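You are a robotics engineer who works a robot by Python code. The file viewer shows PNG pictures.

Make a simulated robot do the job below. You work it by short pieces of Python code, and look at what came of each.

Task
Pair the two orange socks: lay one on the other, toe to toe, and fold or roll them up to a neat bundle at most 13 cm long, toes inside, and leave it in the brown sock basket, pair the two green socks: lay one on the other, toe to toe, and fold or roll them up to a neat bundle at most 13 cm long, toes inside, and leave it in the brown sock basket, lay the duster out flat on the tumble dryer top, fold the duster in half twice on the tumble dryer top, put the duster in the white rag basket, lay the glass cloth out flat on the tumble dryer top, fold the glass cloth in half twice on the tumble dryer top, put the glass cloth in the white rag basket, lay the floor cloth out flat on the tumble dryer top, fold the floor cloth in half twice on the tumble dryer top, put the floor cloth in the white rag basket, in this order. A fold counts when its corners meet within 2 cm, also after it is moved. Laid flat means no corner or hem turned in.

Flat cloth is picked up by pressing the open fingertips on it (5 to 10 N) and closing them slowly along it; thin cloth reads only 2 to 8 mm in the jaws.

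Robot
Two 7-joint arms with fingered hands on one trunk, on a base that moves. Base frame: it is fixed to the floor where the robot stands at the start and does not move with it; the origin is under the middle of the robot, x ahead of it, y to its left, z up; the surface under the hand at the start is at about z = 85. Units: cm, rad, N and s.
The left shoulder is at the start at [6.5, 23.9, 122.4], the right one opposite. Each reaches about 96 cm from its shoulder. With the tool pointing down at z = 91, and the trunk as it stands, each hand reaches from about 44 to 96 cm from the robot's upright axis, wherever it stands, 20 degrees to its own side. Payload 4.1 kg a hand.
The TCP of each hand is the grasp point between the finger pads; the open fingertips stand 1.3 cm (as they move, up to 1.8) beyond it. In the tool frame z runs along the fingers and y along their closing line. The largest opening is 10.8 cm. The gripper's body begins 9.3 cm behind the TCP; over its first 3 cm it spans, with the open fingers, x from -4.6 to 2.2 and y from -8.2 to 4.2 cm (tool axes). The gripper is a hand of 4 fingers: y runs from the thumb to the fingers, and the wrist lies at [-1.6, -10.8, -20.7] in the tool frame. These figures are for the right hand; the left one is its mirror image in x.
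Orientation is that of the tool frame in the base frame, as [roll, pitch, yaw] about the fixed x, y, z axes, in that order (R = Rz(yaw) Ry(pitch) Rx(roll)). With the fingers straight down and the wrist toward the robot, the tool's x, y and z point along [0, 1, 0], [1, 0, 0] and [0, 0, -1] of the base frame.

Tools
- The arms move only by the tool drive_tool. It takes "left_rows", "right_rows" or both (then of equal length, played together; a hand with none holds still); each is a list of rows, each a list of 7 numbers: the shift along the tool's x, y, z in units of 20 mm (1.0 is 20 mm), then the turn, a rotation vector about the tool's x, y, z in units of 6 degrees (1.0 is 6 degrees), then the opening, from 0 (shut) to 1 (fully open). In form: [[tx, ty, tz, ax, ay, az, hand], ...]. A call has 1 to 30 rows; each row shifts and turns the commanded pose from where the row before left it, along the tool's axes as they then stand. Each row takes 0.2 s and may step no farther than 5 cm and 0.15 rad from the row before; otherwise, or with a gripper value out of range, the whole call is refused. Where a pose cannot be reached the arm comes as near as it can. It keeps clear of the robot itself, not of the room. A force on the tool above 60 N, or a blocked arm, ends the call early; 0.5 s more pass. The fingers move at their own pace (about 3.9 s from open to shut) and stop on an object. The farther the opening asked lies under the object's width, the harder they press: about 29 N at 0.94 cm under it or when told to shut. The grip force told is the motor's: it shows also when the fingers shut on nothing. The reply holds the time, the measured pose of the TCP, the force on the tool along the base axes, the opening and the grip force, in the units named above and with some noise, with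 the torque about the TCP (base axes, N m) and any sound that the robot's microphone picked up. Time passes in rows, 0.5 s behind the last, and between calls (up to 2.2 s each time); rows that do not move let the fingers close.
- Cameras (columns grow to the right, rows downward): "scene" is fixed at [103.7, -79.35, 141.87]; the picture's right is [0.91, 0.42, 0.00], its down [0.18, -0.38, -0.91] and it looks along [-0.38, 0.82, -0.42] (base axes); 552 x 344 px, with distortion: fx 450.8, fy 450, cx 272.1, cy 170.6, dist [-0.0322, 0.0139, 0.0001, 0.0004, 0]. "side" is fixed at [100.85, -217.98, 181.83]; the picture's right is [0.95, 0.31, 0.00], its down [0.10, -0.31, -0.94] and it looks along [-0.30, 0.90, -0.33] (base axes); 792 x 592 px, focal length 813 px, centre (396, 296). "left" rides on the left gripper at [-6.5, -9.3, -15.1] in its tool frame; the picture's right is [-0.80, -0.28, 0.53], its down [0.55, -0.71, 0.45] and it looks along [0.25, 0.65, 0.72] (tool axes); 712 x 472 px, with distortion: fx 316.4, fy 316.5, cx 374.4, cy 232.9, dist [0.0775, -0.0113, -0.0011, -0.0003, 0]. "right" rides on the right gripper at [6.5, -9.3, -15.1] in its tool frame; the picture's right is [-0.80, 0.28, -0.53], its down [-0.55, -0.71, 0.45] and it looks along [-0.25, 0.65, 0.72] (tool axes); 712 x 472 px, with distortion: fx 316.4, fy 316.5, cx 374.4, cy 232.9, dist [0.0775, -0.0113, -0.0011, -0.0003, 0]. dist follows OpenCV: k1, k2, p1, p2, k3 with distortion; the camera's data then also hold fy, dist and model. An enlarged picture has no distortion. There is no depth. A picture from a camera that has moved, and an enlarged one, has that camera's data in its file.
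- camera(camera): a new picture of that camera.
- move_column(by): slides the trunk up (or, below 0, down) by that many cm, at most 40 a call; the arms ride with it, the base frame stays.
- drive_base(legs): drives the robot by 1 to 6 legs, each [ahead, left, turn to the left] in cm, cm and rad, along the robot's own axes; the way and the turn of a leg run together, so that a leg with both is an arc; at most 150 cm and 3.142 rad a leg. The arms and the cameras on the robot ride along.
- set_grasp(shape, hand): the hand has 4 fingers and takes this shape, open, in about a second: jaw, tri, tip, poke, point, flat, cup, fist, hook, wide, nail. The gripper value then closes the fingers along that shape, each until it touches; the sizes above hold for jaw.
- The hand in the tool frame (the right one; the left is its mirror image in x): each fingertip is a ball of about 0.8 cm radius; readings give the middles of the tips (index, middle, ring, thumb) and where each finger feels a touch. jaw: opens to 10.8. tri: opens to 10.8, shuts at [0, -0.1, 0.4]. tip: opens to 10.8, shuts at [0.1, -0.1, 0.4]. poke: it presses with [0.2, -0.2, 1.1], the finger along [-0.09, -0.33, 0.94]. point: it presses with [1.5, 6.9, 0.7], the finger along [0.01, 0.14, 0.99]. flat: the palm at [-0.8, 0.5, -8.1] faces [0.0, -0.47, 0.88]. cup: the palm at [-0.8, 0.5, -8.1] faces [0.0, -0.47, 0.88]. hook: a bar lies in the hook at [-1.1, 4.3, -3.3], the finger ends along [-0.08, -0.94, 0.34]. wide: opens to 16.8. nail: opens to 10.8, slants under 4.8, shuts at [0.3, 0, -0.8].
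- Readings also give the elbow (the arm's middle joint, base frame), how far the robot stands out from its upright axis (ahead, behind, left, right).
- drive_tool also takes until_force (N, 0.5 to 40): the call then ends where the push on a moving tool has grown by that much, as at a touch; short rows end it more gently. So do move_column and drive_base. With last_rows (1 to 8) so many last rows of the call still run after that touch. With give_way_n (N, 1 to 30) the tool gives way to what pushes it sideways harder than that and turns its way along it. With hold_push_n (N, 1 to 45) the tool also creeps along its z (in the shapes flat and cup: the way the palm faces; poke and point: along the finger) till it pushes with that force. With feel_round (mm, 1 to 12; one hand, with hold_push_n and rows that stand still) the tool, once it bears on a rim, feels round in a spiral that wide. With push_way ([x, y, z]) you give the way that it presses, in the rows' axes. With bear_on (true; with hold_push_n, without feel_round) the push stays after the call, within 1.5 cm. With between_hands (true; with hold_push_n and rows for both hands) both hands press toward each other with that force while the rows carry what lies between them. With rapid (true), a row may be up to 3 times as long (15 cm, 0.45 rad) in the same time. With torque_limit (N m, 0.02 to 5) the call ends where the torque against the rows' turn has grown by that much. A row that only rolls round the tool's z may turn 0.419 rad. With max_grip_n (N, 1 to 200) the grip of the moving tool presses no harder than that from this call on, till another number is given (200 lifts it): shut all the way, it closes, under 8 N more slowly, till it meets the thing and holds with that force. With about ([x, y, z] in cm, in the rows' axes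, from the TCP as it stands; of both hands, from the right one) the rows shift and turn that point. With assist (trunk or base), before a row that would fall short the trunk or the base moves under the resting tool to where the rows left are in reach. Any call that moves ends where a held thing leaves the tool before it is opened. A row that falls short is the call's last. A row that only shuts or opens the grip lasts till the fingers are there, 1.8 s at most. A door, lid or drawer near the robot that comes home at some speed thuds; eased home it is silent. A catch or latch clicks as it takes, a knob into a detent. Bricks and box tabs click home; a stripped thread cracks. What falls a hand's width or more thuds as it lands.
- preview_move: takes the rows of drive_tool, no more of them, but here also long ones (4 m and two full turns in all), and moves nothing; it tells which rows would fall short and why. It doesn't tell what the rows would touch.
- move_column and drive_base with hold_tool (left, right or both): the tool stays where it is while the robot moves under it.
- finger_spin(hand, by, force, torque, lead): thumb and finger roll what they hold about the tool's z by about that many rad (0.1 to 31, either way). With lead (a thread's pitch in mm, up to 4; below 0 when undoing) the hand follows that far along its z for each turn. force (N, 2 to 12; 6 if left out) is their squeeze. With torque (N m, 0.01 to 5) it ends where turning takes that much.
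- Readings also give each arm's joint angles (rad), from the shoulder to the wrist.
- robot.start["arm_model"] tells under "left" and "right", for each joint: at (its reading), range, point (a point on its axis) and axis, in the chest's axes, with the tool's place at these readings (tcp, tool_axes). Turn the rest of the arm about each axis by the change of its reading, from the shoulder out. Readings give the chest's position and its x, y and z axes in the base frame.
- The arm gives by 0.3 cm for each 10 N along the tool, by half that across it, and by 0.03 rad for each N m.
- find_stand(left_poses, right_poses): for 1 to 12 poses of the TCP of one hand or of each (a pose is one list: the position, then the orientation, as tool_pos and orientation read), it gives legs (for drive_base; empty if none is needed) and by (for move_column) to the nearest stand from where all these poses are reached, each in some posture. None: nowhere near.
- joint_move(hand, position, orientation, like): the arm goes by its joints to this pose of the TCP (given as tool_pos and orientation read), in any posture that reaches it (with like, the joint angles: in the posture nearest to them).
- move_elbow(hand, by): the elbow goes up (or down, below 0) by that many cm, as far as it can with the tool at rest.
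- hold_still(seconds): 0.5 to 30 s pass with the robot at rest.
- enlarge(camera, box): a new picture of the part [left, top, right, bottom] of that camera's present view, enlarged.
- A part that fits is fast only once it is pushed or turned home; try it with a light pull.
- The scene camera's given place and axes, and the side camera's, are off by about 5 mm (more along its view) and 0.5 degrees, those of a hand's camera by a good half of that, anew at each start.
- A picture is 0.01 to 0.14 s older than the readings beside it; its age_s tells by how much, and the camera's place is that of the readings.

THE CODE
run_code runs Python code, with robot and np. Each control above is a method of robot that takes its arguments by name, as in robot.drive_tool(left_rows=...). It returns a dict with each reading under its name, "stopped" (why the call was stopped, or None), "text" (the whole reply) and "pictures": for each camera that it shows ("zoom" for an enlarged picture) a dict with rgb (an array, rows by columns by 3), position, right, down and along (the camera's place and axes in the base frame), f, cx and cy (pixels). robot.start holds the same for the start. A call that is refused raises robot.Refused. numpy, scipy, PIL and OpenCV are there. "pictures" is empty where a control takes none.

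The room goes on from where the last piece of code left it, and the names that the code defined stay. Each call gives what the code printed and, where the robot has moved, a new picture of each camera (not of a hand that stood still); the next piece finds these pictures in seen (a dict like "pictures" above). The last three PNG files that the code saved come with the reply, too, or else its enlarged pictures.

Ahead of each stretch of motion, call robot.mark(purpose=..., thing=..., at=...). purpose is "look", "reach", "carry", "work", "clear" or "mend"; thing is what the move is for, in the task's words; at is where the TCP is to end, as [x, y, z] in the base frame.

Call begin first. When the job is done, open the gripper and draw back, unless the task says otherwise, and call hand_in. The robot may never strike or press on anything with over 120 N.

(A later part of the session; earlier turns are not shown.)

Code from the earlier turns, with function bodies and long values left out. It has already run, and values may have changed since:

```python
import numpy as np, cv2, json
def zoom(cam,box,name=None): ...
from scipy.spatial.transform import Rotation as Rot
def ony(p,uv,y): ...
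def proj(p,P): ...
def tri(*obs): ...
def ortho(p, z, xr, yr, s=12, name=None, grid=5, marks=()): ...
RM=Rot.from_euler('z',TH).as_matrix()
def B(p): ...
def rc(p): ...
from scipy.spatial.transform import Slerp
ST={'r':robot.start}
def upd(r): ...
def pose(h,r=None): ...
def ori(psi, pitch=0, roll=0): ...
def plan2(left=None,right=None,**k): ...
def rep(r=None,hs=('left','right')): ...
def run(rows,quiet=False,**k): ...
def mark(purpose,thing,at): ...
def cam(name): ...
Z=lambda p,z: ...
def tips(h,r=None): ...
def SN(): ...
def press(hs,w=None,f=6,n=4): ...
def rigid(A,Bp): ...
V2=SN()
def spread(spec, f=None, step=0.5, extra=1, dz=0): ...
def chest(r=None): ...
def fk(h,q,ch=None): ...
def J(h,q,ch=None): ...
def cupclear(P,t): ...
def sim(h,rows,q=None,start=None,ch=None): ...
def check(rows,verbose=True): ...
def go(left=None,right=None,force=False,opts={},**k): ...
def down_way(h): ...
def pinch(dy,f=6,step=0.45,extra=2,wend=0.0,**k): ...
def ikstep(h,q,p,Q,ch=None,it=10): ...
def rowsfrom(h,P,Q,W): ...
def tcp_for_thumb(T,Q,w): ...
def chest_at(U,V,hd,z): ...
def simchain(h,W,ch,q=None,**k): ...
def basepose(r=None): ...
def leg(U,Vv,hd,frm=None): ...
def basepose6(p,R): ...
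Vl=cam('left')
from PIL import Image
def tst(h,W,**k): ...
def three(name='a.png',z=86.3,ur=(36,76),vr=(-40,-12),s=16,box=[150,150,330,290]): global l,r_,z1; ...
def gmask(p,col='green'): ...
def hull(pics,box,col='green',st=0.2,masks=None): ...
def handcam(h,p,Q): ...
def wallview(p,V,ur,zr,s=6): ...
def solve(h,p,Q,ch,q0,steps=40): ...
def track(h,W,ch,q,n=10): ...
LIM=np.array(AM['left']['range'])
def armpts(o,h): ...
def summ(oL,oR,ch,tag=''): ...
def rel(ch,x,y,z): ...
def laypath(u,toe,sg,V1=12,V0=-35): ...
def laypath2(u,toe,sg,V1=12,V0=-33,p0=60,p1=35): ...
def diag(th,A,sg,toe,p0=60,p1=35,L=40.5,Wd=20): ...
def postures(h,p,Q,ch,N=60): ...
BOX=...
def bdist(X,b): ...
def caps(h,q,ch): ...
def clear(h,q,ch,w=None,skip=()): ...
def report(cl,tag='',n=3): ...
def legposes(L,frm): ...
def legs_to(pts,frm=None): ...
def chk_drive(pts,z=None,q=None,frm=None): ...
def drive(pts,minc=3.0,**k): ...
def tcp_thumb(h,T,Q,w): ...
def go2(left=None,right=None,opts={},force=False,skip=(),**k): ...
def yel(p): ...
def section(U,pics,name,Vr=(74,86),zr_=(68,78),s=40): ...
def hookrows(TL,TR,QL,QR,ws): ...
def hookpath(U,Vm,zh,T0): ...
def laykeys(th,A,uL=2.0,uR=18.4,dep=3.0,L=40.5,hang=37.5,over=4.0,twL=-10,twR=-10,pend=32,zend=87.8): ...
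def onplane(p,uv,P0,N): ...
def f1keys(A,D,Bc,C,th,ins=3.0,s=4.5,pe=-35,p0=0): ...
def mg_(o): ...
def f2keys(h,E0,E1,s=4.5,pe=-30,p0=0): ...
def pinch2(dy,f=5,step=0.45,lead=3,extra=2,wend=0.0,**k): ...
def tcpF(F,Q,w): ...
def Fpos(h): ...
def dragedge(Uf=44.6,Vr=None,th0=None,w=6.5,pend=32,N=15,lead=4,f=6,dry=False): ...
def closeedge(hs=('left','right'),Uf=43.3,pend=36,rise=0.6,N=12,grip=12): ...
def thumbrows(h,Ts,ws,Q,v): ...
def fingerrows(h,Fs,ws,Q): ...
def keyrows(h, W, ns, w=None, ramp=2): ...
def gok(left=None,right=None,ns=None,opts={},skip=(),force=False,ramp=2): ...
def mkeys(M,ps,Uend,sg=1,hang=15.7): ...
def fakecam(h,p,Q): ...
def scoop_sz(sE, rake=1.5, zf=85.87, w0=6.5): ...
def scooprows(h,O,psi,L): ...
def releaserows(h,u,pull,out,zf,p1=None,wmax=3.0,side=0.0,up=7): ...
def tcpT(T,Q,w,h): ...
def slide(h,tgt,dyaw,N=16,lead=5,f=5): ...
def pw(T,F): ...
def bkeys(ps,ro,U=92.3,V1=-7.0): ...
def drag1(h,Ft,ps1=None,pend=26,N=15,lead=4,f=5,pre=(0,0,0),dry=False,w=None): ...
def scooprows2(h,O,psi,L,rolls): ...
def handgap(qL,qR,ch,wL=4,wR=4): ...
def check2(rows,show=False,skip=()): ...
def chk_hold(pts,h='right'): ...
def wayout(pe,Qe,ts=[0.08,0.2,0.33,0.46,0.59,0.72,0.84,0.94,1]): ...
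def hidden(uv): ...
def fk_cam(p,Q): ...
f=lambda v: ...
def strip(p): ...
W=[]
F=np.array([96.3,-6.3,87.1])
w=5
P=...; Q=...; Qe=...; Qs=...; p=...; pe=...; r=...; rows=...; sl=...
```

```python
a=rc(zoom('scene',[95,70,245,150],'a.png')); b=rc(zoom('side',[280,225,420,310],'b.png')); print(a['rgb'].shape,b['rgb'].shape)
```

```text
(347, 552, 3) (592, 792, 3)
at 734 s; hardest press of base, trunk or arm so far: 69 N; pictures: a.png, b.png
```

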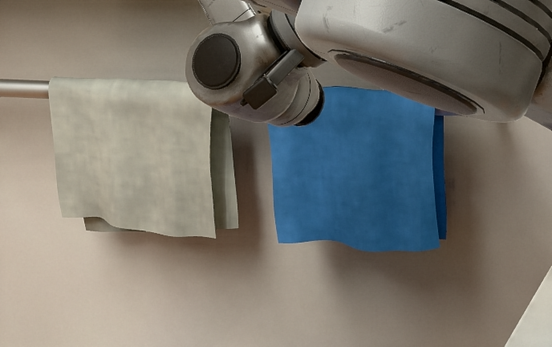

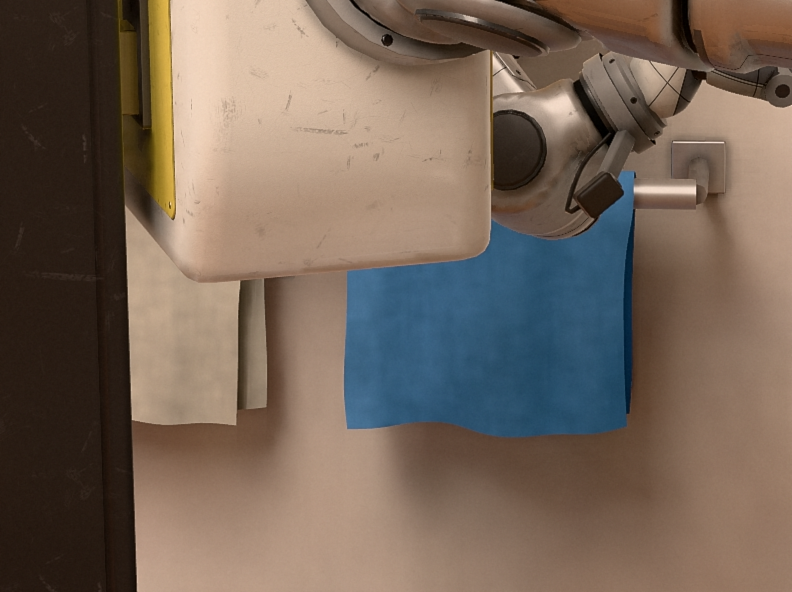

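```python
for nm,ua,ub in (('blue L',(278,243),(347,429)),('blue R',(439,248),(626,426)),('blue back R',(446,239),(630,413)),('grey R',(216,238),(237,425)),('grey back R',(238,228),(267,407))):
    print(nm,ony(a,ua,78),ony(b,ub,78),tri((a,ua),(b,ub)))
print(ony(a,(63,217),78))
qL=np.array(ST['r']['left_joint angles']); qR=np.array(ST['r']['right_joint angles']); ch0=chest(); hd0=basepose()[2]
def railtest(bp,cz,psL,psR,UL,UR,pit=130,x0=54,verbose=True,qs=None):
    ch=chest_at(bp[0]+.6*np.cos(np.radians(bp[2])),bp[1]+.6*np.sin(np.radians(bp[2])),bp[2],cz); out={}
    for h,ps,U,rr,q in (('left',psL,UL,-17,qL),('right',psR,UR,17,qR)):
        Q=ori(ps,pit,rr); p=np.array([U,76,72.]); loc=ch[1].T@(p-ch[0]); pre=loc-[loc[0]-x0,0,2]
        # pre-pose in the present chest frame
        if qs is None:
            o0=track(h,[(ch0[0]+ch0[1]@pre,ch0[1]@ch[1].T@Q)],ch0,q,n=24); q1=o0[-1][0]
        else: q1=qs[h]; o0=None
        o=track(h,[(p-[0,0,3],Q),(p+[0,1,3],Q),((U,73,82),ori(ps,100,rr)),((U,71,88),ori(ps,68,rr))],ch,q1,n=6); out[h]=(o0,o)
        cl=[clear(h,x[0],ch,w=3.8) for x in o]; m={k:min(c[k] for c in cl) for k in cl[0] if k!='rail'}; s=sorted(m.items(),key=lambda x:x[1])[:2]
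        if verbose: print('  ',h,'loc',loc.round(0),'pre',np.round(mg_(o0),2) if o0 else '',np.round(mg_(o),2),'elb',o[5][1][3].round(0),o[-1][1][3].round(0),[(k,round(v,1)) for k,v in s])
    return out
for bp,ps in (((-18,5,68),(80,80)),((-25,5,63),(75,75)),((-25,8,60),(70,70)),((-14,5,70),(80,75)),((-30,8,58),(75,70))):
    print(bp,ps); railtest(bp,87,ps[0],ps[1],2.5,19)
```

```text
blue L [ 2.53 78.   72.92] [ 1.64 78.   74.43] (array([ 1.37, 80.8 , 72.67]), [0.77, 0.77])
blue R [23.08 78.   73.45] [21.93 78.   74.98] (array([21.81, 82.08, 72.76]), [0.79, 0.79])
blue back R [24.03 78.   74.66] [22.22 78.   75.97] (array([21.94, 84.88, 72.9 ]), [0.73, 0.73])
grey R [-5.51 78.   73.12] [-6.39 78.   74.61] (array([-6.72, 80.67, 72.91]), [0.76, 0.76])
grey back R [-2.47 78.   74.6 ] [-4.16 78.   76.03] (array([-4.84, 83.38, 73.42]), [0.76, 0.76])
[-25.54  78.    74.77]
(-18, 5, 68) (80, 80)
   left loc [ 73.   8. -15.] pre [0.   0.29 6.  ] [0.   0.22 6.  ] elb [-29.  53.  66.] [-38.  56.  70.] [('brackets', np.float64(5.7)), ('cabinet', np.float64(7.3))]
   right loc [ 79.  -8. -15.] pre [0.   0.16 6.  ] [49.54  0.    3.  ] elb [24. 38. 79.] [40. 21. 76.] [('doors', np.float64(-8.5)), ('panel', np.float64(-8.5))]
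(-25, 5, 63) (75, 75)
   left loc [ 75.   8. -15.] pre [0.   0.29 6.  ] [0.   0.18 7.  ] elb [-28.  52.  67.] [-40.  58.  71.] [('brackets', np.float64(5.5)), ('cabinet', np.float64(7.2))]
   right loc [ 83.  -7. -15.] pre [0.   0.17 6.  ] [12.65  0.    5.  ] elb [13. 32. 68.] [35. 18. 81.] [('doors', np.float64(-4.5)), ('panel', np.float64(-4.3))]
(-25, 8, 60) (70, 70)
   left loc [ 72.  10. -15.] pre [0.   0.27 6.  ] [0.   0.22 6.  ] elb [-32.  58.  66.] [-42.  63.  73.] [('brackets', np.float64(5.3)), ('cabinet', np.float64(7.2))]
   right loc [ 80.  -4. -15.] pre [0.   0.16 6.  ] [11.68  0.    3.  ] elb [17. 36. 75.] [34. 19. 78.] [('doors', np.float64(-7.1)), ('panel', np.float64(-3.5))]
(-14, 5, 70) (80, 75)
   left loc [ 72.   9. -15.] pre [0.   0.28 6.  ] [0.   0.22 6.  ] elb [-29.  53.  66.] [-39.  56.  72.] [('brackets', np.float64(5.7)), ('cabinet', np.float64(7.3))]
   right loc [ 77.  -7. -15.] pre [0.   0.14 6.  ] [3.42 0.   7.  ] elb [25. 36. 69.] [44. 25. 91.] [('doors', np.float64(-8.5)), ('panel', np.float64(-8.5))]
(-30, 8, 58) (75, 70)
   left loc [ 74.   8. -15.] pre [0.   0.29 6.  ] [0.   0.22 6.  ] elb [-31.  56.  66.] [-38.  61.  69.] [('brackets', np.float64(5.5)), ('cabinet', np.float64(7.2))]
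   right loc [ 83.  -6. -15.] pre [0.   0.17 6.  ] [145.04   0.     1.  ] elb [-40. -11.  72.] [ 18.   1. 117.] [('doors', np.float64(-7.0)), ('panel', np.float64(-3.7))]
at 734 s; hardest press of base, trunk or arm so far: 69 N; pictures: none, as the robot has not moved
```

```python
bp=(-22,6,65); ch=chest_at(bp[0]+.25,bp[1]+.55,bp[2],87)
for ps,pit in ((78,130),(78,120)):
    PS=postures('right',(19,76,72),ori(ps,pit,17),ch,N=80); print(ps,pit,len(PS))
    seen_=[]
    for m,q,e,wr in sorted(PS,key=lambda x:x[2][0]):
        if m<0.1 or any(np.abs(q-s).max()<0.35 for s in seen_): continue
        seen_.append(q); print('  ',round(m,2),q,e.round(0),wr.round(0))
o=railtest(bp,87,78,78,4,19); 
for h in o: print(h,[x[0] for x in o[h][0][::6]],o[h][0][-1][0],o[h][1][5][0],o[h][1][-1][0])
```

```text
78 130 0
78 120 42
   0.2 [ 1.16 -0.16  1.77  0.69  1.41 -1.81 -2.43] [ 9. 38. 70.] [24. 63. 53.]
   0.24 [ 1.04 -0.16  1.38  0.69  1.74 -1.68 -2.43] [ 9. 36. 67.] [24. 63. 53.]
   0.3 [ 0.94 -0.1   1.02  0.65  2.05 -1.57 -2.48] [11. 34. 65.] [24. 63. 53.]
   0.12 [ 1.02 -0.02 -0.02  0.15 -0.09  1.64  0.17] [11. 37. 69.] [24. 63. 53.]
   0.33 [ 0.93  0.04 -0.37  0.37  0.24  1.53  0.12] [12. 34. 66.] [24. 63. 53.]
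   0.4 [ 0.9  -0.    0.65  0.56  2.41 -1.5  -2.59] [14. 33. 65.] [24. 63. 53.]
   0.48 [ 0.91  0.14 -0.75  0.52  0.61  1.5   0.01] [15. 33. 65.] [24. 63. 53.]
   0.45 [ 0.97  0.25 -1.16  0.64  1.03  1.55 -0.13] [19. 32. 67.] [24. 63. 53.]
   0.17 [ 1.2   0.28 -1.95  0.69  1.8   1.84 -0.19] [19. 36. 73.] [24. 63. 53.]
   left loc [ 74.   6. -15.] pre [0.  0.3 6. ] [0.   0.21 6.  ] elb [-28.  53.  66.] [-37.  57.  69.] [('brackets', np.float64(5.6)), ('cabinet', np.float64(7.2))]
   right loc [ 80.  -8. -15.] pre [0.   0.17 6.  ] [68.45  0.    4.  ] elb [25. 19. 60.] [ 35.  22. 101.] [('machines', np.float64(-7.0)), ('doors', np.float64(-7.0))]
left [array([ 0.52,  1.34, -1.46,  2.06, -1.65, -1.5 ,  2.54]), array([ 0.55,  1.12, -1.42,  1.95, -1.75, -1.56,  2.36]), array([ 0.6 ,  0.92, -1.38,  1.8 , -1.86, -1.6 ,  2.23]), array([ 0.66,  0.74, -1.36,  1.61, -1.98, -1.65,  2.14])] [ 0.72  0.59 -1.34  1.43 -2.09 -1.7   2.1 ] [ 0.94  0.25 -1.21  0.46 -1.97 -1.79  2.71] [ 0.92  0.5  -0.89  1.98 -0.64 -1.31  1.38]
right [array([ 1.16,  0.98, -1.64,  1.62,  0.27, -1.04,  1.51]), array([ 0.92,  1.07, -1.55,  1.82, -0.57, -1.11,  1.95]), array([ 0.79,  1.  , -1.54,  1.75, -1.26, -1.3 ,  2.3 ]), array([ 0.8 ,  0.84, -1.55,  1.55, -1.74, -1.6 ,  2.5 ])] [ 0.88  0.67 -1.53  1.36 -2.04 -1.84  2.56] [ 0.69  0.34  1.93  0.03 -2.86 -2.01  3.  ] [ 1.77  1.06 -2.08  1.73 -0.84 -0.94  2.91]
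at 734 s; hardest press of base, trunk or arm so far: 69 N; pictures: none, as the robot has not moved
```

```python
print([k for k in ST['r'].keys()]); print([l for l in ST['r']['text'].split('\n') if any(s in l.lower() for s in ('column','trunk','stands out'))])
def railtest2(bp,cz,psL,psR,UL,UR,pit=130,x0=56,Vp=76.5):
    ch=chest_at(bp[0]+.6*np.cos(np.radians(bp[2])),bp[1]+.6*np.sin(np.radians(bp[2])),bp[2],cz); out={}; s=''
    for h,ps,U,rr,q in (('left',psL,UL,-17,qL),('right',psR,UR,17,qR)):
        Q=ori(ps,pit,rr); p=np.array([U,Vp,73.]); pre=ch[1].T@(p-[0,10,2]-ch[0])
        o0=track(h,[(ch0[0]+ch0[1]@pre,ch0[1]@ch[1].T@Q)],ch0,q,n=16); q1=o0[-1][0]
        o=track(h,[(p-[0,0,3],Q),(p+[0,1.5,4],Q)],ch,q1,n=5); out[h]=(o0,o)
        cl=[clear(h,x[0],ch,w=3.8) for x in o]; m={k:min(c[k] for c in cl) for k in cl[0] if k!='rail'}; k=min(m,key=m.get)
        s+=' | %s pre %s %s j4 %.2f elb %s %s %.1f'%(h[0],np.round(mg_(o0)[:2],2),np.round(mg_(o),2),o[-1][0][3],o[0][1][3].round(0),k,m[k])
    print(bp,cz,psL,psR,s); return out
for bp in ((-18,8,68),(-22,10,65),(-14,8,72),(-26,11,62)):
    for cz in (80,87):
        railtest2(bp,cz,82,80,4,19.5,pit=126)
```

```text
['stopped', 'text', 'time', 'left_tool_pos', 'left_orientation', 'left_contact_force', 'left_moment', 'left_width', 'left_grasp_force', 'left_shape', 'left_fingertips', 'left_joint angles', 'left_elbow', 'right_tool_pos', 'right_orientation', 'right_contact_force', 'right_moment', 'right_width', 'right_grasp_force', 'right_shape', 'right_fingertips', 'right_joint angles', 'right_elbow', "right joints allow a turn about the tool's z of", 'trunk travel left (down, up)', 'robot x, y, heading', 'stands out', 'chest position', 'chest axes', 'hardest press of base, trunk or arm so far', 'stops so far', 'pictures']
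['trunk travel left (down, up): [-83.5, 10.5]', 'stands out: [85.0, 29.0, 68.0, 55.0]', 'hardest press of base, trunk or arm so far: 69 N']
(-18, 8, 68) 80 82 80  | l pre [0.   0.45] [0.   0.42 6.  ] j4 1.15 elb [-36.  58.  61.] laundry 9.9 | r pre [0.  0.1] [10.15  0.    7.  ] j4 0.76 elb [35. 30. 66.] doors -8.5
(-18, 8, 68) 87 82 80  | l pre [0.   0.35] [0.   0.31 6.  ] j4 0.98 elb [-35.  56.  65.] laundry 9.9 | r pre [0.   0.03] [31.99  0.    6.  ] j4 0.58 elb [31. 33. 72.] doors -8.5
(-22, 10, 65) 80 82 80  | l pre [0.   0.44] [0.   0.42 6.  ] j4 1.18 elb [-37.  60.  61.] laundry 9.9 | r pre [0. 0.] [14.73  0.    6.  ] j4 0.72 elb [32. 32. 70.] doors -7.2
(-22, 10, 65) 87 82 80  | l pre [0.   0.35] [0.   0.31 6.  ] j4 1.01 elb [-35.  58.  64.] laundry 9.9 | r pre [0.57 0.  ] [22.48  0.    3.  ] j4 0.45 elb [29. 34. 75.] doors -7.0
(-14, 8, 72) 80 82 80  | l pre [0.   0.45] [0.   0.42 6.  ] j4 1.18 elb [-36.  57.  61.] laundry 9.9 | r pre [0.   0.24] [0.05 0.   7.  ] j4 0.88 elb [39. 32. 66.] doors -8.5
(-14, 8, 72) 87 82 80  | l pre [0.   0.36] [0.   0.32 6.  ] j4 1.01 elb [-34.  54.  65.] laundry 9.9 | r pre [0.   0.17] [2.39 0.   7.  ] j4 0.73 elb [36. 33. 70.] doors -8.5
(-26, 11, 62) 80 82 80  | l pre [0.   0.44] [0.   0.41 6.  ] j4 1.15 elb [-37.  62.  60.] laundry 9.9 | r pre [1.46 0.  ] [23.63  0.    3.  ] j4 0.71 elb [29. 30. 72.] machines -7.0
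(-26, 11, 62) 87 82 80  | l pre [0.   0.34] [0.   0.31 6.  ] j4 0.98 elb [-35.  59.  64.] laundry 9.9 | r pre [5.22 0.  ] [74.33  0.    3.  ] j4 2.51 elb [26. 32. 76.] doors -7.0
at 734 s; hardest press of base, trunk or arm so far: 69 N; pictures: none, as the robot has not moved
```

```python
def chestof(bp,cz): return chest_at(bp[0]+.6*np.cos(np.radians(bp[2])),bp[1]+.6*np.sin(np.radians(bp[2])),bp[2],cz)
def listpost(h,p,Q,ch,N=50,mmin=0.2,key=lambda x:x[2][0]):
    seen_=[]
    for m,q,e,wr in sorted(postures(h,p,Q,ch,N=N),key=key):
        if m<mmin or any(np.abs(q-s).max()<0.35 for s in seen_): continue
        seen_.append(q); c=clear(h,q,ch,w=3.8); c.pop('rail'); k=min(c,key=c.get); print('    ',round(m,2),q,e.round(0),k,round(c[k],1))
for bp,cz,ps in (((-18,8,68),82,80),((-12,8,75),82,85),((-5,8,85),82,88)):
    print(bp,cz,ps); ch=chestof(bp,cz)
    for p in ((19.5,77,74),(19.5,66,71)): print('  ',p); listpost('right',p,ori(ps,126,17),ch)
```

```text
(-18, 8, 68) 82 80
   (19.5, 77, 74)
     0.21 [ 0.85 -0.19  0.84  1.02  2.2  -1.44 -2.36] [10. 36. 58.] doors 0.6
     0.29 [ 0.84 -0.11  0.27  0.71 -0.44  1.4   0.31] [11. 36. 58.] doors 0.6
     0.52 [ 0.78  0.12 -0.35  0.86  0.21  1.3   0.06] [18. 34. 57.] doors 0.6
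     0.67 [ 0.81  0.27 -0.67  0.95  0.57  1.32 -0.11] [22. 33. 58.] doors 0.6
     0.56 [ 0.92  0.42 -1.06  1.03  0.97  1.45 -0.3 ] [27. 33. 63.] doors -2.6
   (19.5, 66, 71)
     0.21 [ 0.5  -0.19  0.27  1.19 -0.56  1.31  0.5 ] [ 7. 28. 50.] doors 0.6
     0.43 [ 0.44  0.03 -0.11  1.27 -0.15  1.19  0.26] [14. 24. 49.] doors 0.6
     0.63 [ 0.45  0.23 -0.4   1.35  0.21  1.16  0.01] [20. 22. 49.] doors 0.6
     0.74 [ 0.56  0.5  -0.79  1.45  0.68  1.26 -0.32] [29. 22. 54.] doors -4.6
     0.52 [ 0.76  0.68 -1.18  1.51  1.01  1.48 -0.53] [35. 24. 61.] doors -8.5
(-12, 8, 75) 82 85
   (19.5, 77, 74)
     0.21 [ 0.75 -0.19  0.47  0.93 -0.66  1.38  0.46] [11. 37. 55.] doors -0.3
     0.25 [ 0.69 -0.15  0.65  1.23  2.36 -1.31 -2.33] [13. 35. 54.] doors -0.3
     0.4 [ 0.65 -0.01  0.02  1.01 -0.21  1.24  0.27] [17. 35. 53.] doors -0.3
     0.56 [ 0.64  0.16 -0.29  1.09  0.15  1.19  0.07] [22. 33. 53.] doors -0.3
     0.77 [ 0.69  0.38 -0.66  1.19  0.6   1.24 -0.19] [29. 33. 56.] doors -4.6
     0.61 [ 0.82  0.55 -1.03  1.26  0.97  1.4  -0.39] [34. 35. 61.] doors -8.5
     0.21 [ 1.18  0.66 -1.7   1.31  1.47  1.8  -0.55] [36. 40. 73.] doors -7.9
   (19.5, 66, 71)
     0.33 [ 0.35 -0.07  0.05  1.39 -0.35  1.18  0.4 ] [14. 25. 47.] doors -0.3
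     0.55 [ 0.33  0.14 -0.23  1.47  0.    1.11  0.14] [21. 23. 47.] doors -0.3
     0.79 [ 0.37  0.39 -0.53  1.56  0.41  1.13 -0.17] [29. 22. 50.] doors -4.8
     0.73 [ 0.5   0.63 -0.85  1.63  0.76  1.28 -0.44] [37. 24. 55.] doors -8.5
     0.22 [ 0.99  0.82 -1.53  1.28 -1.82 -1.79  2.78] [41. 33. 70.] doors -8.5
(-5, 8, 85) 82 88
   (19.5, 77, 74)
     0.24 [ 0.55 -0.16  0.65  1.47  2.37 -1.22 -2.29] [15. 35. 51.] doors -0.8
     0.3 [ 0.55 -0.1   0.27  1.21 -0.46  1.2   0.39] [16. 36. 51.] doors -0.8
     0.48 [ 0.49  0.08 -0.04  1.28 -0.11  1.1   0.18] [23. 34. 50.] doors -0.8
     0.68 [ 0.48  0.28 -0.33  1.37  0.27  1.08 -0.08] [29. 34. 51.] doors -4.9
     0.75 [ 0.61  0.61 -0.8   1.48  0.85  1.26 -0.46] [39. 36. 57.] doors -8.5
     0.4 [ 0.92  0.82 -1.37  1.54  1.25  1.61 -0.68] [44. 41. 68.] machines -8.5
   (19.5, 66, 71)
     0.23 [ 0.25 -0.17  0.21  1.55 -0.52  1.18  0.49] [14. 26. 46.] doors -0.8
     0.46 [ 0.19  0.06 -0.08  1.62 -0.17  1.06  0.21] [22. 24. 45.] doors -0.8
     0.75 [ 0.2   0.34 -0.38  1.71  0.28  1.05 -0.16] [32. 23. 47.] doors -7.5
     0.73 [ 0.3   0.61 -0.66  1.78  0.65  1.17 -0.48] [40. 25. 52.] doors -8.5
     0.25 [ 0.57  0.86 -0.93  1.49 -2.17 -1.48  2.76] [47. 32. 62.] machines -8.5
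     0.54 [ 0.56  0.88 -1.12  1.84  0.99  1.47 -0.77] [47. 31. 61.] machines -8.5
     0.28 [ 0.85  0.97 -1.52  1.87  1.16  1.73 -0.9 ] [48. 36. 69.] machines -8.5
at 734 s; hardest press of base, trunk or arm so far: 69 N; pictures: none, as the robot has not moved
```

```python
b=rc(zoom('side',[380,330,480,560])); im=b['rgb'].copy()
for V,col in ((-16,(255,0,0)),(45,(0,255,0))):
    for U in (33,36,39,42):
        pts=proj(b,[[U,V,z] for z in (20,46,72)]).astype(int); cv2.polylines(im,[pts.reshape(-1,1,2)],False,col,1); cv2.putText(im,str(U),tuple(pts[2 if V>0 else 0]),0,.4,col,1)
Image.fromarray(np.hstack([b['rgb'],im])).save('a.png'); print(b['position'])
Image.fromarray(np.hstack([V2['left']['rgb'],Vl['rgb']])).save('b.png')
```

```text
[  38.52 -237.07  181.83]
at 734 s; hardest press of base, trunk or arm so far: 69 N; pictures: a.png, b.png
```

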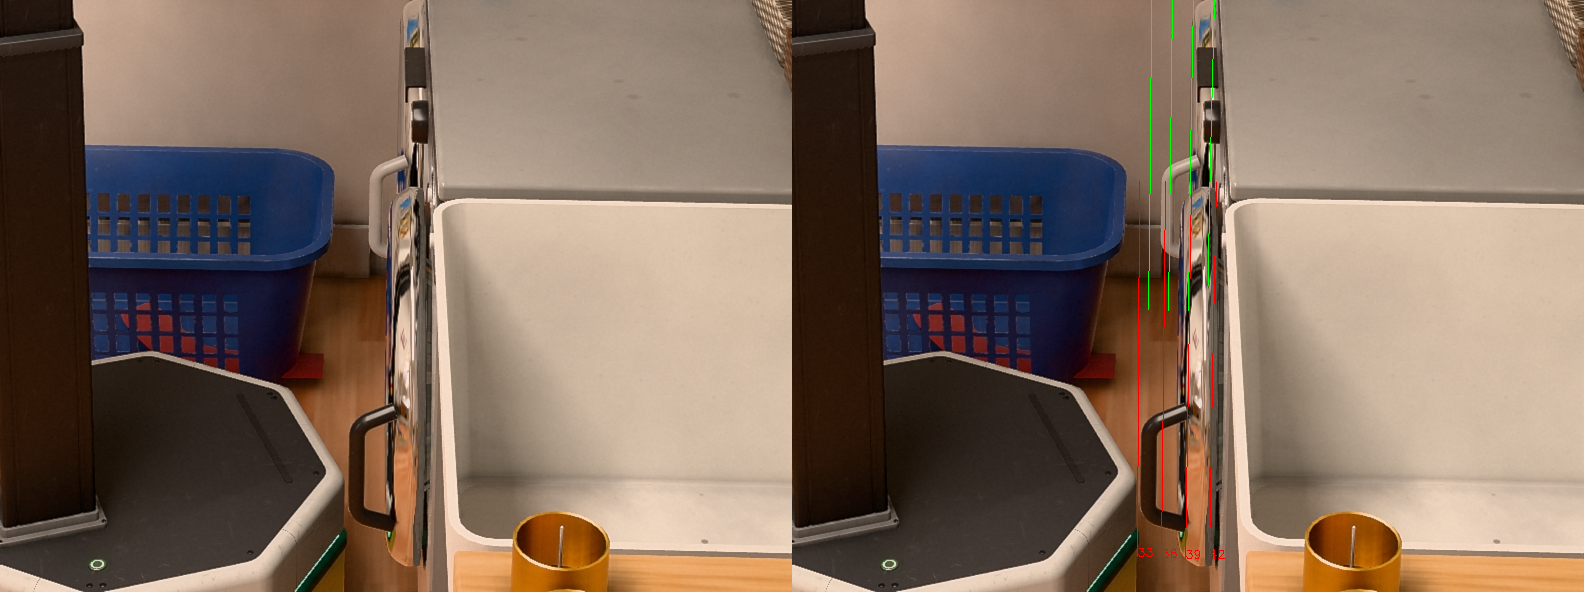

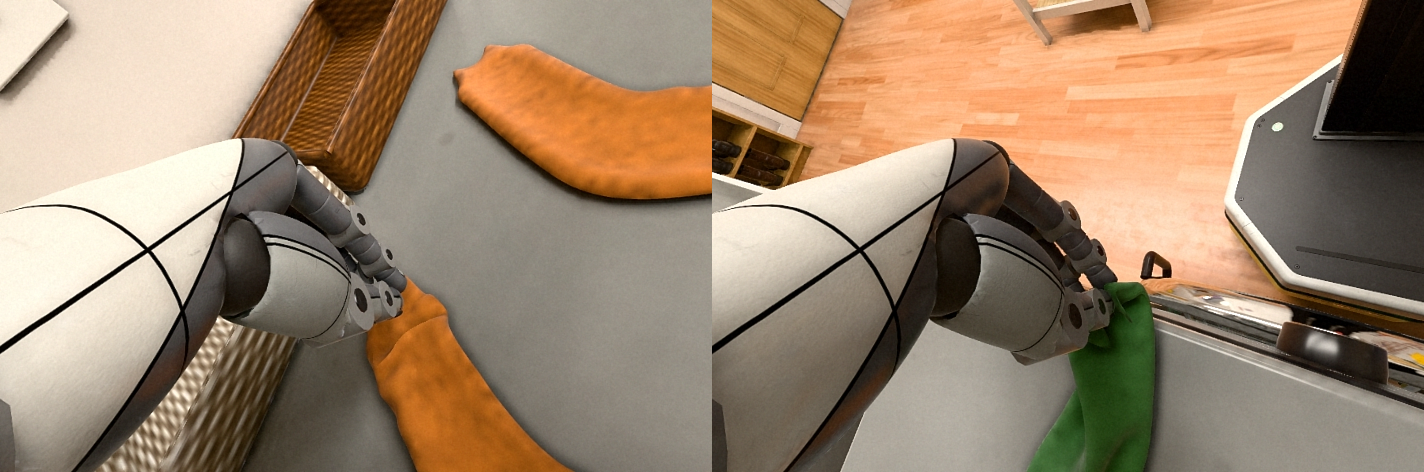

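```python
BOX['doors']=((37.5,43),(-45,75),(20,72)); BOX['hdry']=((33,43),(-42,-30),(34,58)); BOX['hwash']=((34.3,43),(20,34),(34,58)); BOX['cabinet']=((-53,20),(68.5,95),(104,147))
def worst(h,qs,ch,w=3.8,skip=('rail',)):
    cl=[clear(h,q,ch,w=w,skip=skip) for q in qs]; m={k:min(c[k] for c in cl) for k in cl[0]}; return [(k,round(float(v),1)) for k,v in sorted(m.items(),key=lambda x:x[1])[:2]]
def railchain(bp,cz,ps,UL,UR,pit=126,Vpre=57,qseed=(0.2,0.15,-0.2,1.6,0,1.1,0.2)):
    ch=chestof(bp,cz); T=ch0[1]@ch[1].T; to0=lambda p: ch0[0]+T@(np.array(p,float)-ch[0]); out={}
    for h,U,rr in (('left',UL,-17),('right',UR,17)):
        Q=ori(ps,pit,rr); pre=(U,Vpre,70)
        if h=='right':
            q1,e=ikstep(h,qseed,np.array(pre,float),Q,ch,it=40); qs=[qR+(q1-qR)*t for t in np.linspace(0,1,15)]
            print('  jm',q1,round(e,2),worst(h,qs,ch0),'tcp',[fk(h,q,ch0)[2].round(0).tolist() for q in qs[::4]])
        else:
            o0=track(h,[(to0(pre),T@Q)],ch0,qL,n=16); q1=o0[-1][0]; print('  left pre',np.round(mg_(o0),2),q1,worst(h,[x[0] for x in o0],ch0))
        o=track(h,[((U,76.5,70),Q),((U,78,76),Q),((U,74,82),ori(ps,100,rr)),((U,71,88),ori(ps,68,rr))],ch,q1,n=6)
        print('  ',h,np.round(mg_(o),2),'elb',[x[1][3].round(0).tolist() for x in o[5::6]],worst(h,[x[0] for x in o],ch),o[11][0],o[-1][0]); out[h]=(q1,to0(pre),T@Q,o)
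    print('   gap',min(handgap(x[0],y[0],ch) for x,y in zip(out['left'][3],out['right'][3])))
    return out
for bp,cz,ps in (((-18,8,68),82,80),((-12,10,74),92.8,82),((-16,10,70),87,80)):
    print(bp,cz); O=railchain(bp,cz,ps,4,19.5)
```

```text
(-18, 8, 68) 82
  left pre [0.   0.45 6.  ] [ 0.79  0.48 -1.34  1.54 -2.   -1.56  1.93] [('cabinet', 5.6), ('cup', 6.3)]
   left [0.  0.4 6. ] elb [[-34.0, 58.0, 63.0], [-35.0, 60.0, 66.0], [-40.0, 59.0, 66.0], [-34.0, 60.0, 68.0]] [('brackets', 5.7), ('cabinet', 7.1)] [ 1.    0.53 -1.22  1.09 -1.85 -1.52  2.42] [ 1.02  0.52 -0.9   2.1  -0.54 -1.44  1.31]
  jm [ 0.21  0.16 -0.24  1.59 -0.03  1.11  0.2 ] 0.0 [('machines', 5.5), ('wallU', 6.1)] tcp [[90.0, -10.0, 98.0], [77.0, 15.0, 98.0], [68.0, 22.0, 111.0], [67.0, 10.0, 120.0]]
   right [0.   0.47 4.  ] elb [[16.0, 34.0, 57.0], [17.0, 35.0, 58.0], [18.0, 27.0, 51.0], [28.0, 28.0, 58.0]] [('hwash', -2.6), ('doors', 0.5)] [ 0.81  0.08 -0.25  0.83  0.12  1.28  0.11] [ 0.72  0.42 -0.28  2.05  0.14 -0.73  0.64]
   gap 6.968804261961134
(-12, 10, 74) 92.8
  left pre [0.  0.3 6. ] [ 0.65  0.39 -1.4   1.33 -2.16 -1.71  2.08] [('machines', -1.6), ('panel', 0.1)]
   left [0.   0.23 6.  ] elb [[-28.0, 54.0, 69.0], [-31.0, 56.0, 71.0], [-39.0, 55.0, 71.0], [-36.0, 55.0, 70.0]] [('brackets', 5.8), ('cabinet', 7.1)] [ 0.88  0.39 -1.25  0.89 -1.98 -1.67  2.54] [ 0.78  0.49 -1.    2.11 -0.79 -1.32  1.41]
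  jm [ 0.05  0.13 -0.27  1.45 -0.07  1.37  0.1 ] 0.0 [('machines', -2.4), ('panel', 4.1)] tcp [[90.0, -10.0, 98.0], [76.0, 14.0, 94.0], [67.0, 20.0, 104.0], [64.0, 7.0, 111.0]]
   right [0.   0.34 4.  ] elb [[19.0, 37.0, 65.0], [19.0, 35.0, 64.0], [19.0, 24.0, 57.0], [28.0, 26.0, 60.0]] [('hwash', -1.6), ('doors', 1.2)] [ 0.64  0.07 -0.26  0.81  0.07  1.45  0.04] [ 0.4   0.32 -0.29  2.18 -0.03 -0.62  0.57]
   gap 6.943307128902852
(-16, 10, 70) 87
  left pre [0.   0.39 6.  ] [ 0.72  0.43 -1.37  1.47 -2.08 -1.62  1.98] [('machines', 3.5), ('cabinet', 5.7)]
   left [0.   0.33 6.  ] elb [[-32.0, 57.0, 65.0], [-34.0, 59.0, 68.0], [-40.0, 59.0, 68.0], [-35.0, 59.0, 68.0]] [('brackets', 5.7), ('cabinet', 7.1)] [ 0.93  0.48 -1.24  1.05 -1.91 -1.58  2.45] [ 0.9   0.49 -0.95  2.13 -0.66 -1.41  1.33]
  jm [ 0.11  0.15 -0.25  1.56 -0.05  1.22  0.16] 0.0 [('machines', 3.4), ('wallU', 6.1)] tcp [[90.0, -10.0, 98.0], [76.0, 14.0, 96.0], [67.0, 21.0, 107.0], [66.0, 8.0, 116.0]]
   right [0.   0.37 4.  ] elb [[17.0, 35.0, 59.0], [18.0, 35.0, 59.0], [18.0, 26.0, 54.0], [28.0, 28.0, 59.0]] [('hwash', -1.9), ('doors', 1.3)] [ 0.69  0.08 -0.25  0.89  0.08  1.32  0.08] [ 0.56  0.38 -0.28  2.14  0.06 -0.7   0.61]
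   gap 6.96880426196245
at 734 s; hardest press of base, trunk or arm so far: 69 N; pictures: none, as the robot has not moved
```

```python
bp=(-16,9,70); cz=87; ps=80; pit=126; ch=chestof(bp,cz); T=ch0[1]@ch[1].T; to0=lambda p: ch0[0]+T@(np.array(p,float)-ch[0])
QL,QR=ori(ps,pit,-17),ori(ps,pit,17); preL,preR=(4,57,75),(19.5,57,75)
print('pre room now',to0(preL),to0(preR))
q1,e=ikstep('right',(0.2,0.15,-0.2,1.6,0,1.1,0.2),np.array(preR,float),QR,ch,it=40); print(q1)
oL=track('left',[(to0(preL),T@QL)],ch0,qL,n=16); qL1=oL[-1][0]; print(np.round(mg_(oL),2),worst('left',[x[0] for x in oL],ch0))
for mid,Qm in (((68,-16,112),ori(33,50,17)),((66,-12,114),ori(32,70,17)),((64,-18,112),ori(40,60,10))):
    o=track('right',[(mid,Qm)],ch0,qR,n=16); qm=o[-1][0]; qs=[qm+(q1-qm)*t for t in np.linspace(0,1,15)]
    print(mid,np.round(mg_(o),2),qm,worst('right',[x[0] for x in o]+qs,ch0),'tcp',[fk('right',q,ch0)[2].round(0).tolist() for q in qs[::3]],'gap',round(min(handgap(qL1,q,ch0) for q in qs),1),round(min(handgap(qL,q,ch0) for q in qs),1))
# lay chain
og={h:track(h,[((U,76.5,70),Q),((U,77.5,76),Q)],ch,q,n=6) for h,U,Q,q in (('left',4,QL,qL1),('right',19.5,QR,q1))}
c2=chestof((-26,-34,66),127); c3=chestof((-2,-52,45),127); K=laykeys(70,(46.7,-26.9),L=38.5,hang=34.8,over=5.5,twL=-6,twR=-6,zend=88.2)
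for h,y,rr in (('left',8,-17),('right',-8,17)):
    o=track(h,[(rel(c2,64,y,128),ori(66,68,rr))],c2,og[h][-1][0],n=12); print(h,'swing',np.round(mg_(o),2),o[-1][0],o[-1][1][3].round(0),worst(h,[x[0] for x in o],c2))
    o2=track(h,K[h],c3,o[-1][0],n=6); print('   lay',np.round(mg_(o2),2),[x[1][3].round(0).tolist() for x in o2[5::6]],worst(h,[x[0] for x in o2],c3),o2[-1][0])
```

```text
pre room now [ 53.91   9.19 120.49] [ 64.22  -2.39 120.48]
[ 0.15  0.15 -0.23  1.67 -0.05  1.08  0.18]
[0.   0.45 4.  ] [('cabinet', 5.6), ('cup', 7.3)]
(68, -16, 112) [0.04 0.   7.  ] [ 0.22  1.55 -0.78  2.03 -1.49 -0.49  3.  ] [('sink', 5.9), ('machines', 6.4)] tcp [[68.0, -16.0, 112.0], [69.0, -10.0, 106.0], [66.0, -3.0, 106.0], [63.0, 2.0, 110.0], [63.0, 2.0, 118.0]] gap 7.0 37.6
(66, -12, 114) [0.   0.16 7.  ] [ 0.5   1.44 -1.21  2.02 -1.56 -0.98  2.84] [('machines', 6.3), ('sink', 6.7)] tcp [[66.0, -12.0, 114.0], [69.0, -4.0, 106.0], [66.0, 4.0, 104.0], [62.0, 9.0, 109.0], [63.0, 5.0, 118.0]] gap 3.8 32.2
(64, -18, 112) [0.03 0.   7.  ] [ 0.41  1.64 -1.19  2.07 -1.63 -0.88  3.  ] [('sink', 6.3), ('machines', 6.4)] tcp [[64.0, -18.0, 112.0], [67.0, -10.0, 104.0], [65.0, -1.0, 102.0], [62.0, 6.0, 108.0], [62.0, 5.0, 117.0]] gap 5.0 33.6
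left swing [0.   0.29 4.  ] [ 0.94  0.9  -1.04  2.23 -0.55 -1.17  1.68] [-54.  19. 116.] [('boiler', 28.9), ('cabinet', 33.6)]
   lay [0.   0.35 2.  ] [[13.0, -2.0, 118.0], [13.0, -2.0, 116.0], [11.0, -6.0, 107.0], [9.0, -12.0, 101.0], [7.0, -19.0, 96.0]] [('machines', 6.4), ('sink', 8.1)] [ 0.64 -0.05 -1.38  1.43 -0.64 -1.6   1.88]
right swing [0.   0.25 4.  ] [ 0.51 -0.09 -0.27  2.26 -0.25 -0.92  0.3 ] [  2. -16.  95.] [('panel', 18.9), ('machines', 20.5)]
   lay [0.01 0.4  4.  ] [[55.0, -44.0, 127.0], [57.0, -47.0, 126.0], [60.0, -61.0, 125.0], [59.0, -69.0, 124.0], [58.0, -74.0, 124.0]] [('tap', -0.9), ('sink', 1.8)] [ 0.93  1.33 -1.64  1.89  1.96  0.44 -0.3 ]
at 734 s; hardest press of base, trunk or arm so far: 69 N; pictures: none, as the robot has not moved
```

```python
for mid,Qm in ((None,None),((76,-18,106),ori(35,20,-5)),((72,-22,108),ori(50,30,-10)),((70,-24,108),ori(60,40,-20))):
    o=track('right',[(mid,Qm)],ch0,qR,n=12) if mid else [(qR,None,None,0)]; qm=o[-1][0]; qs=[qm+(q1-qm)*t for t in np.linspace(0,1,16)]; TP=np.array([fk('right',q,ch0)[2] for q in qs]); d=TP[-1]-TP[0]; d/=np.linalg.norm(d); dev=np.linalg.norm(np.cross(TP-TP[0],d),axis=1).max()
    print(mid,np.round(mg_(o),2),qm,worst('right',[x[0] for x in o]+qs,ch0),'dev %.0f'%dev,TP[::3].round(0).tolist(),'gap',round(min(handgap(qL1,q,ch0) for q in qs),1),round(min(handgap(qL,q,ch0) for q in qs),1))
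```

```text
None [0.   0.91 3.  ] [ 1.19  0.94 -1.65  1.54  0.42 -1.03  1.42] [('machines', 5.5), ('wallU', 6.1)] dev 28 [[90.0, -10.0, 98.0], [80.0, 9.0, 95.0], [70.0, 20.0, 101.0], [66.0, 21.0, 112.0], [66.0, 13.0, 119.0], [64.0, -2.0, 120.0]] gap 4.3 27.8
(76, -18, 106) [0.   0.42 4.  ] [ 0.93  1.52 -1.49  2.1  -0.05 -0.59  1.66] [('machines', 5.9), ('panel', 6.6)] dev 15 [[76.0, -18.0, 106.0], [70.0, -2.0, 105.0], [64.0, 8.0, 110.0], [61.0, 11.0, 117.0], [63.0, 7.0, 122.0], [64.0, -2.0, 120.0]] gap 3.9 29.7
(72, -22, 108) [0.   0.48 4.  ] [ 0.43  1.66 -1.    2.   -0.98 -0.25  2.32] [('sink', 6.3), ('machines', 6.4)] dev 12 [[72.0, -22.0, 108.0], [69.0, -12.0, 105.0], [65.0, -3.0, 106.0], [63.0, 3.0, 111.0], [63.0, 3.0, 117.0], [64.0, -2.0, 120.0]] gap 6.8 36.3
(70, -24, 108) [0.   0.23 7.  ] [ 0.48  1.73 -1.16  1.97 -1.57 -0.52  2.78] [('machines', 6.4), ('sink', 6.4)] dev 17 [[70.0, -24.0, 108.0], [70.0, -14.0, 102.0], [66.0, -4.0, 101.0], [62.0, 4.0, 106.0], [62.0, 5.0, 115.0], [64.0, -2.0, 120.0]] gap 5.2 34.0
at 734 s; hardest press of base, trunk or arm so far: 69 N; pictures: none, as the robot has not moved
```

```python
mark('clear','duster',(72,-22,108))
r=go2(left=[(to0(preL),T@QL,3.8)],right=[((84,-14,104),ori(30,17,-16),3.8),((72,-22,108),ori(50,30,-10),3.8)],rad=6)
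def jmove(h,p,Q,like):
    t0=ST['r']['time']; r=upd(robot.joint_move(hand=h,position=[float(x) for x in B(p)],orientation=[float(x) for x in Rot.from_matrix(RM@Q).as_euler('xyz')],like=[float(x) for x in like])); print('%.1f s'%(r['time']-t0)); rep(r,[h]); return r
if r and not r['stopped']:
    mark('reach','glass cloth',to0(preR)); r=jmove('right',to0(preR),T@QR,q1)
    print(chest()[0]); chk_drive([bp])
```

```text
chk left n 11 margin 0.44(j4) err 0.00 elb [ 25.  38. 109.] q [ 0.78  0.48 -1.35  1.59 -2.02 -1.55  1.91]
  clear left cabinet 5.5, cup 7.7, machines 8.6
 chk right n 11 margin 0.46(j4) err 0.00 elb [ 40. -60. 136.] q [ 0.41  1.68 -0.99  2.   -1.03 -0.25  2.38]
  clear right wallU 6.7, cupboard 8.4, baskets 12.5
  hands apart 29.1 (row 10)
left p [ 53.85   9.21 120.44] psi -148.3 z [0.81 0.16 0.56] w 3.75 gf 0.0 F [-0.72 -3.33  1.9 ] elb [ 25.  38. 109.] q [ 0.78  0.48 -1.35  1.59 -2.02 -1.55  1.92]
right p [ 71.97 -21.95 108.1 ] psi 49.6 z [ 0.45  0.26 -0.85] w 3.84 gf 0.0 F [ 0.65 -0.28 -1.5 ] elb [ 40. -60. 136.] q [ 0.44  1.67 -1.01  2.01 -0.97 -0.26  2.32]
Traceback (most recent call last):
  File "code292", line 6, in <module>
    mark('reach','glass cloth',to0(preR)); r=jmove('right',to0(preR),T@QR,q1)
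                                             ~~~~~^^^^^^^^^^^^^^^^^^^^^^^^^^^
  File "code292", line 4, in jmove
    t0=ST['r']['time']; r=upd(robot.joint_move(hand=h,position=[float(x) for x in B(p)],orientation=[float(x) for x in Rot.from_matrix(RM@Q).as_euler('xyz')],like=[float(x) for x in like])); print('%.1f s'%(r['time']-t0)); rep(r,[h]); return r
                              ~~~~~~~~~~~~~~~~^^^^^^^^^^^^^^^^^^^^^^^^^^^^^^^^^^^^^^^^^^^^^^^^^^^^^^^^^^^^^^^^^^^^^^^^^^^^^^^^^^^^^^^^^^^^^^^^^^^^^^^^^^^^^^^^^^^^^^^^^^^^^^^^^^^^^^^^^^^^^^
Refused: it found no way there; nothing moved
at 737 s; hardest press of base, trunk or arm so far: 69 N; pictures: scene, right, left, side
```

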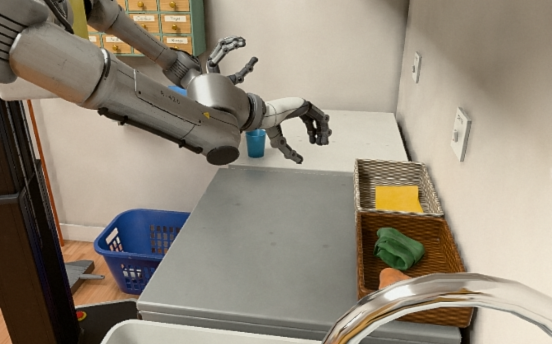

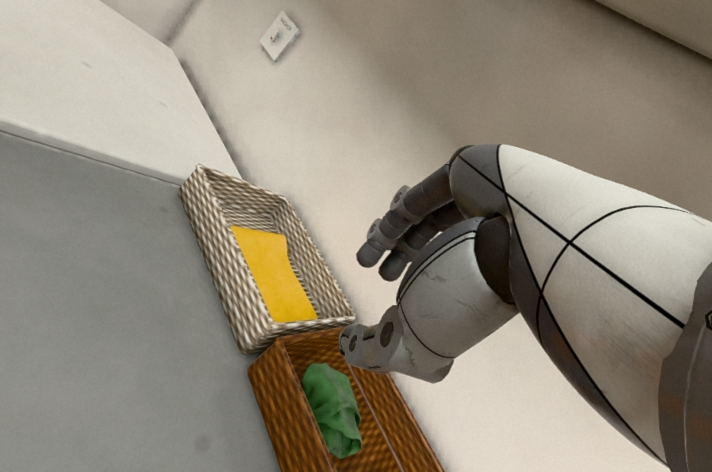

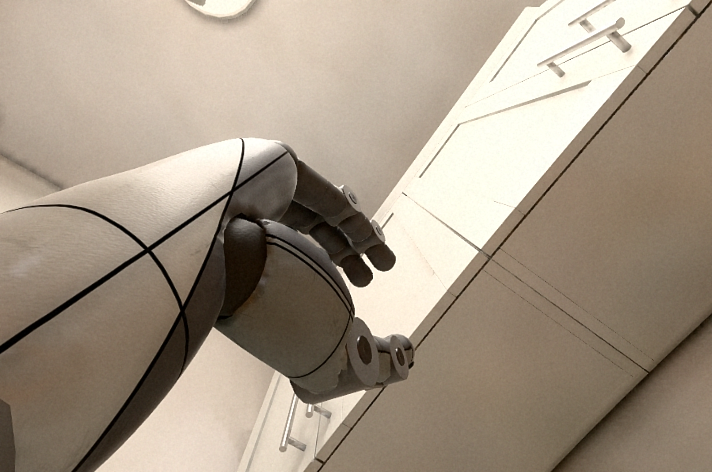

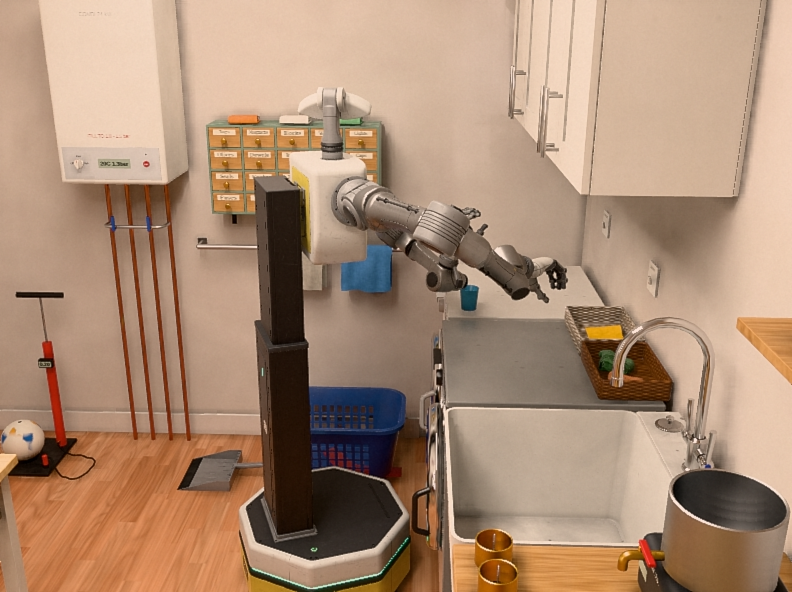

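```python
def elbow_sim(h,q,by,ch=None):
    ch=ch or chest(); q=np.array(q,float); P,_,p,Q=fk(h,q,ch); z0=P[3][2]; out=[q]
    for i in range(600):
        Jm=J(h,q,ch)[0]; nv=np.linalg.svd(Jm)[2][-1]; dz=fk(h,q+1e-3*nv,ch)[0][3][2]-fk(h,q,ch)[0][3][2]
        if i==0: sg=np.sign(dz)*np.sign(by); last=nv*sg
        else:
            last=nv*np.sign(nv@last)
            if np.sign(dz*np.sign(nv@last))!=np.sign(by): break
        qn,e=ikstep(h,q+0.02*last,p,Q,ch,it=3)
        if e>0.1 or np.minimum(qn-LIM[:,0],LIM[:,1]-qn).min()<0.02: break
        q=qn; out.append(q)
        if abs(fk(h,q,ch)[0][3][2]-z0)>=abs(by): break
    return out
qR=np.array(ST['r']['right_joint angles']); qL=np.array(ST['r']['left_joint angles'])
for by in (-20,-28,-33,-36):
    e=elbow_sim('right',qR,by); q=e[-1]; o=track('right',[(to0(preR),T@QR)],ch0,q,n=20)
    o2=track('right',[((19.5,76.5,70),QR),((19.5,77.5,76),QR)],ch,o[-1][0],n=6)
    print(by,q,fk('right',q,ch0)[0][3].round(0),'->',np.round(mg_(o),2),o[-1][0],worst('right',e[::5]+[x[0] for x in o],ch0),'| rail',np.round(mg_(o2),2),[x[1][3].round(0).tolist() for x in o2[::5]],worst('right',[x[0] for x in o2],ch))
```

```text
-20 [-0.1   1.12 -0.15  2.26  0.54 -0.58  0.42] [ 33. -59. 115.] -> [0.   0.24 4.  ] [ 0.17  0.33 -0.41  1.73  0.22  1.08 -0.06] [('machines', 6.4), ('panel', 7.1)] | rail [0.   0.48 6.  ] [[23.0, 16.0, 52.0], [19.0, 34.0, 60.0], [21.0, 34.0, 60.0]] [('hwash', 3.4), ('doors', 5.1)]
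-28 [-0.07  0.85  0.04  2.29  0.73 -0.83  0.07] [ 32. -54. 107.] -> [0.   0.19 4.  ] [ 0.23  0.53 -0.62  1.79  0.5   1.15 -0.31] [('sink', 6.0), ('machines', 7.6)] | rail [0.   0.47 6.  ] [[29.0, 16.0, 55.0], [22.0, 34.0, 61.0], [24.0, 33.0, 62.0]] [('hwash', -2.5), ('doors', -0.0)]
-33 [-0.02  0.66  0.16  2.3   0.79 -1.02 -0.11] [ 32. -49. 103.] -> [0.   0.17 4.  ] [ 0.3   0.65 -0.76  1.81  0.64  1.22 -0.44] [('sink', 7.3), ('machines', 8.4)] | rail [0.   0.44 6.  ] [[32.0, 17.0, 57.0], [23.0, 34.0, 62.0], [26.0, 34.0, 63.0]] [('hwash', -5.5), ('doors', -3.3)]
-36 [ 0.04  0.5   0.26  2.31  0.8  -1.18 -0.24] [ 32. -44. 100.] -> [0.   0.16 4.  ] [ 0.19 -0.22  0.48  1.81  2.48 -1.23 -2.15] [('sink', 6.8), ('machines', 7.7)] | rail [0.   0.19 2.  ] [[6.0, 22.0, 51.0], [15.0, 35.0, 60.0], [13.0, 35.0, 60.0]] [('doors', 5.1), ('laundry', 9.9)]
at 737 s; hardest press of base, trunk or arm so far: 69 N; pictures: none, as the robot has not moved
```

```python
for by in (-12,-15,-17):
    e=elbow_sim('right',qR,by); q=e[-1]; o=track('right',[(to0(preR),T@QR)],ch0,q,n=20); print(by,q,np.round(mg_(o),2),o[-1][0])
mark('reach','glass cloth',to0(preR))
t0=ST['r']['time']; r=upd(robot.move_elbow(hand='right',by=-18)); print(r['time']-t0); rep(r,['right'])
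if not r['stopped']:
    rows=plan2(right=[(to0(preR),T@QR,3.8)]); o=sim('right',rows['right_rows']); print(o[-1][0])
    if o[-1][0][5]>0.5: r=go2(right=[(to0(preR),T@QR,3.8)])
```

```text
-12 [-0.06  1.36 -0.37  2.19  0.12 -0.37  0.97] [0.   0.33 4.  ] [ 0.15  0.07 -0.15  1.65 -0.16  1.1   0.27]
-15 [-0.08  1.28 -0.28  2.22  0.31 -0.44  0.73] [0.   0.29 4.  ] [ 0.15  0.18 -0.26  1.68 -0.    1.08  0.14]
-17 [-0.09  1.22 -0.22  2.24  0.42 -0.49  0.59] [0.   0.27 4.  ] [ 0.15  0.24 -0.33  1.7   0.09  1.07  0.06]
1.8999999999999773
right p [ 71.92 -21.96 108.04] psi 49.5 z [ 0.44  0.27 -0.86] w 3.84 gf 0.0 F [ 0.89 -1.29 -3.1 ] elb [ 34. -60. 118.] q [-0.09  1.2  -0.21  2.24  0.45 -0.51  0.55]
[ 0.15  0.26 -0.35  1.71  0.12  1.07  0.03]
 chk right n 15 margin 0.26(j4) err 0.00 elb [ 32. -33.  96.] q [ 0.15  0.26 -0.35  1.71  0.12  1.07  0.03]
  clear right machines 6.4, panel 7.0, sink 9.2
  hands apart 7.0 (row 14)
right p [ 64.1   -2.29 120.41] psi -148.9 z [0.51 0.66 0.56] w 3.84 gf 0.0 F [ 3.92 -0.47 -4.6 ] elb [ 32. -32.  96.] q [ 0.15  0.27 -0.35  1.72  0.12  1.07  0.03]
at 742 s; hardest press of base, trunk or arm so far: 69 N; pictures: scene, right, side
```

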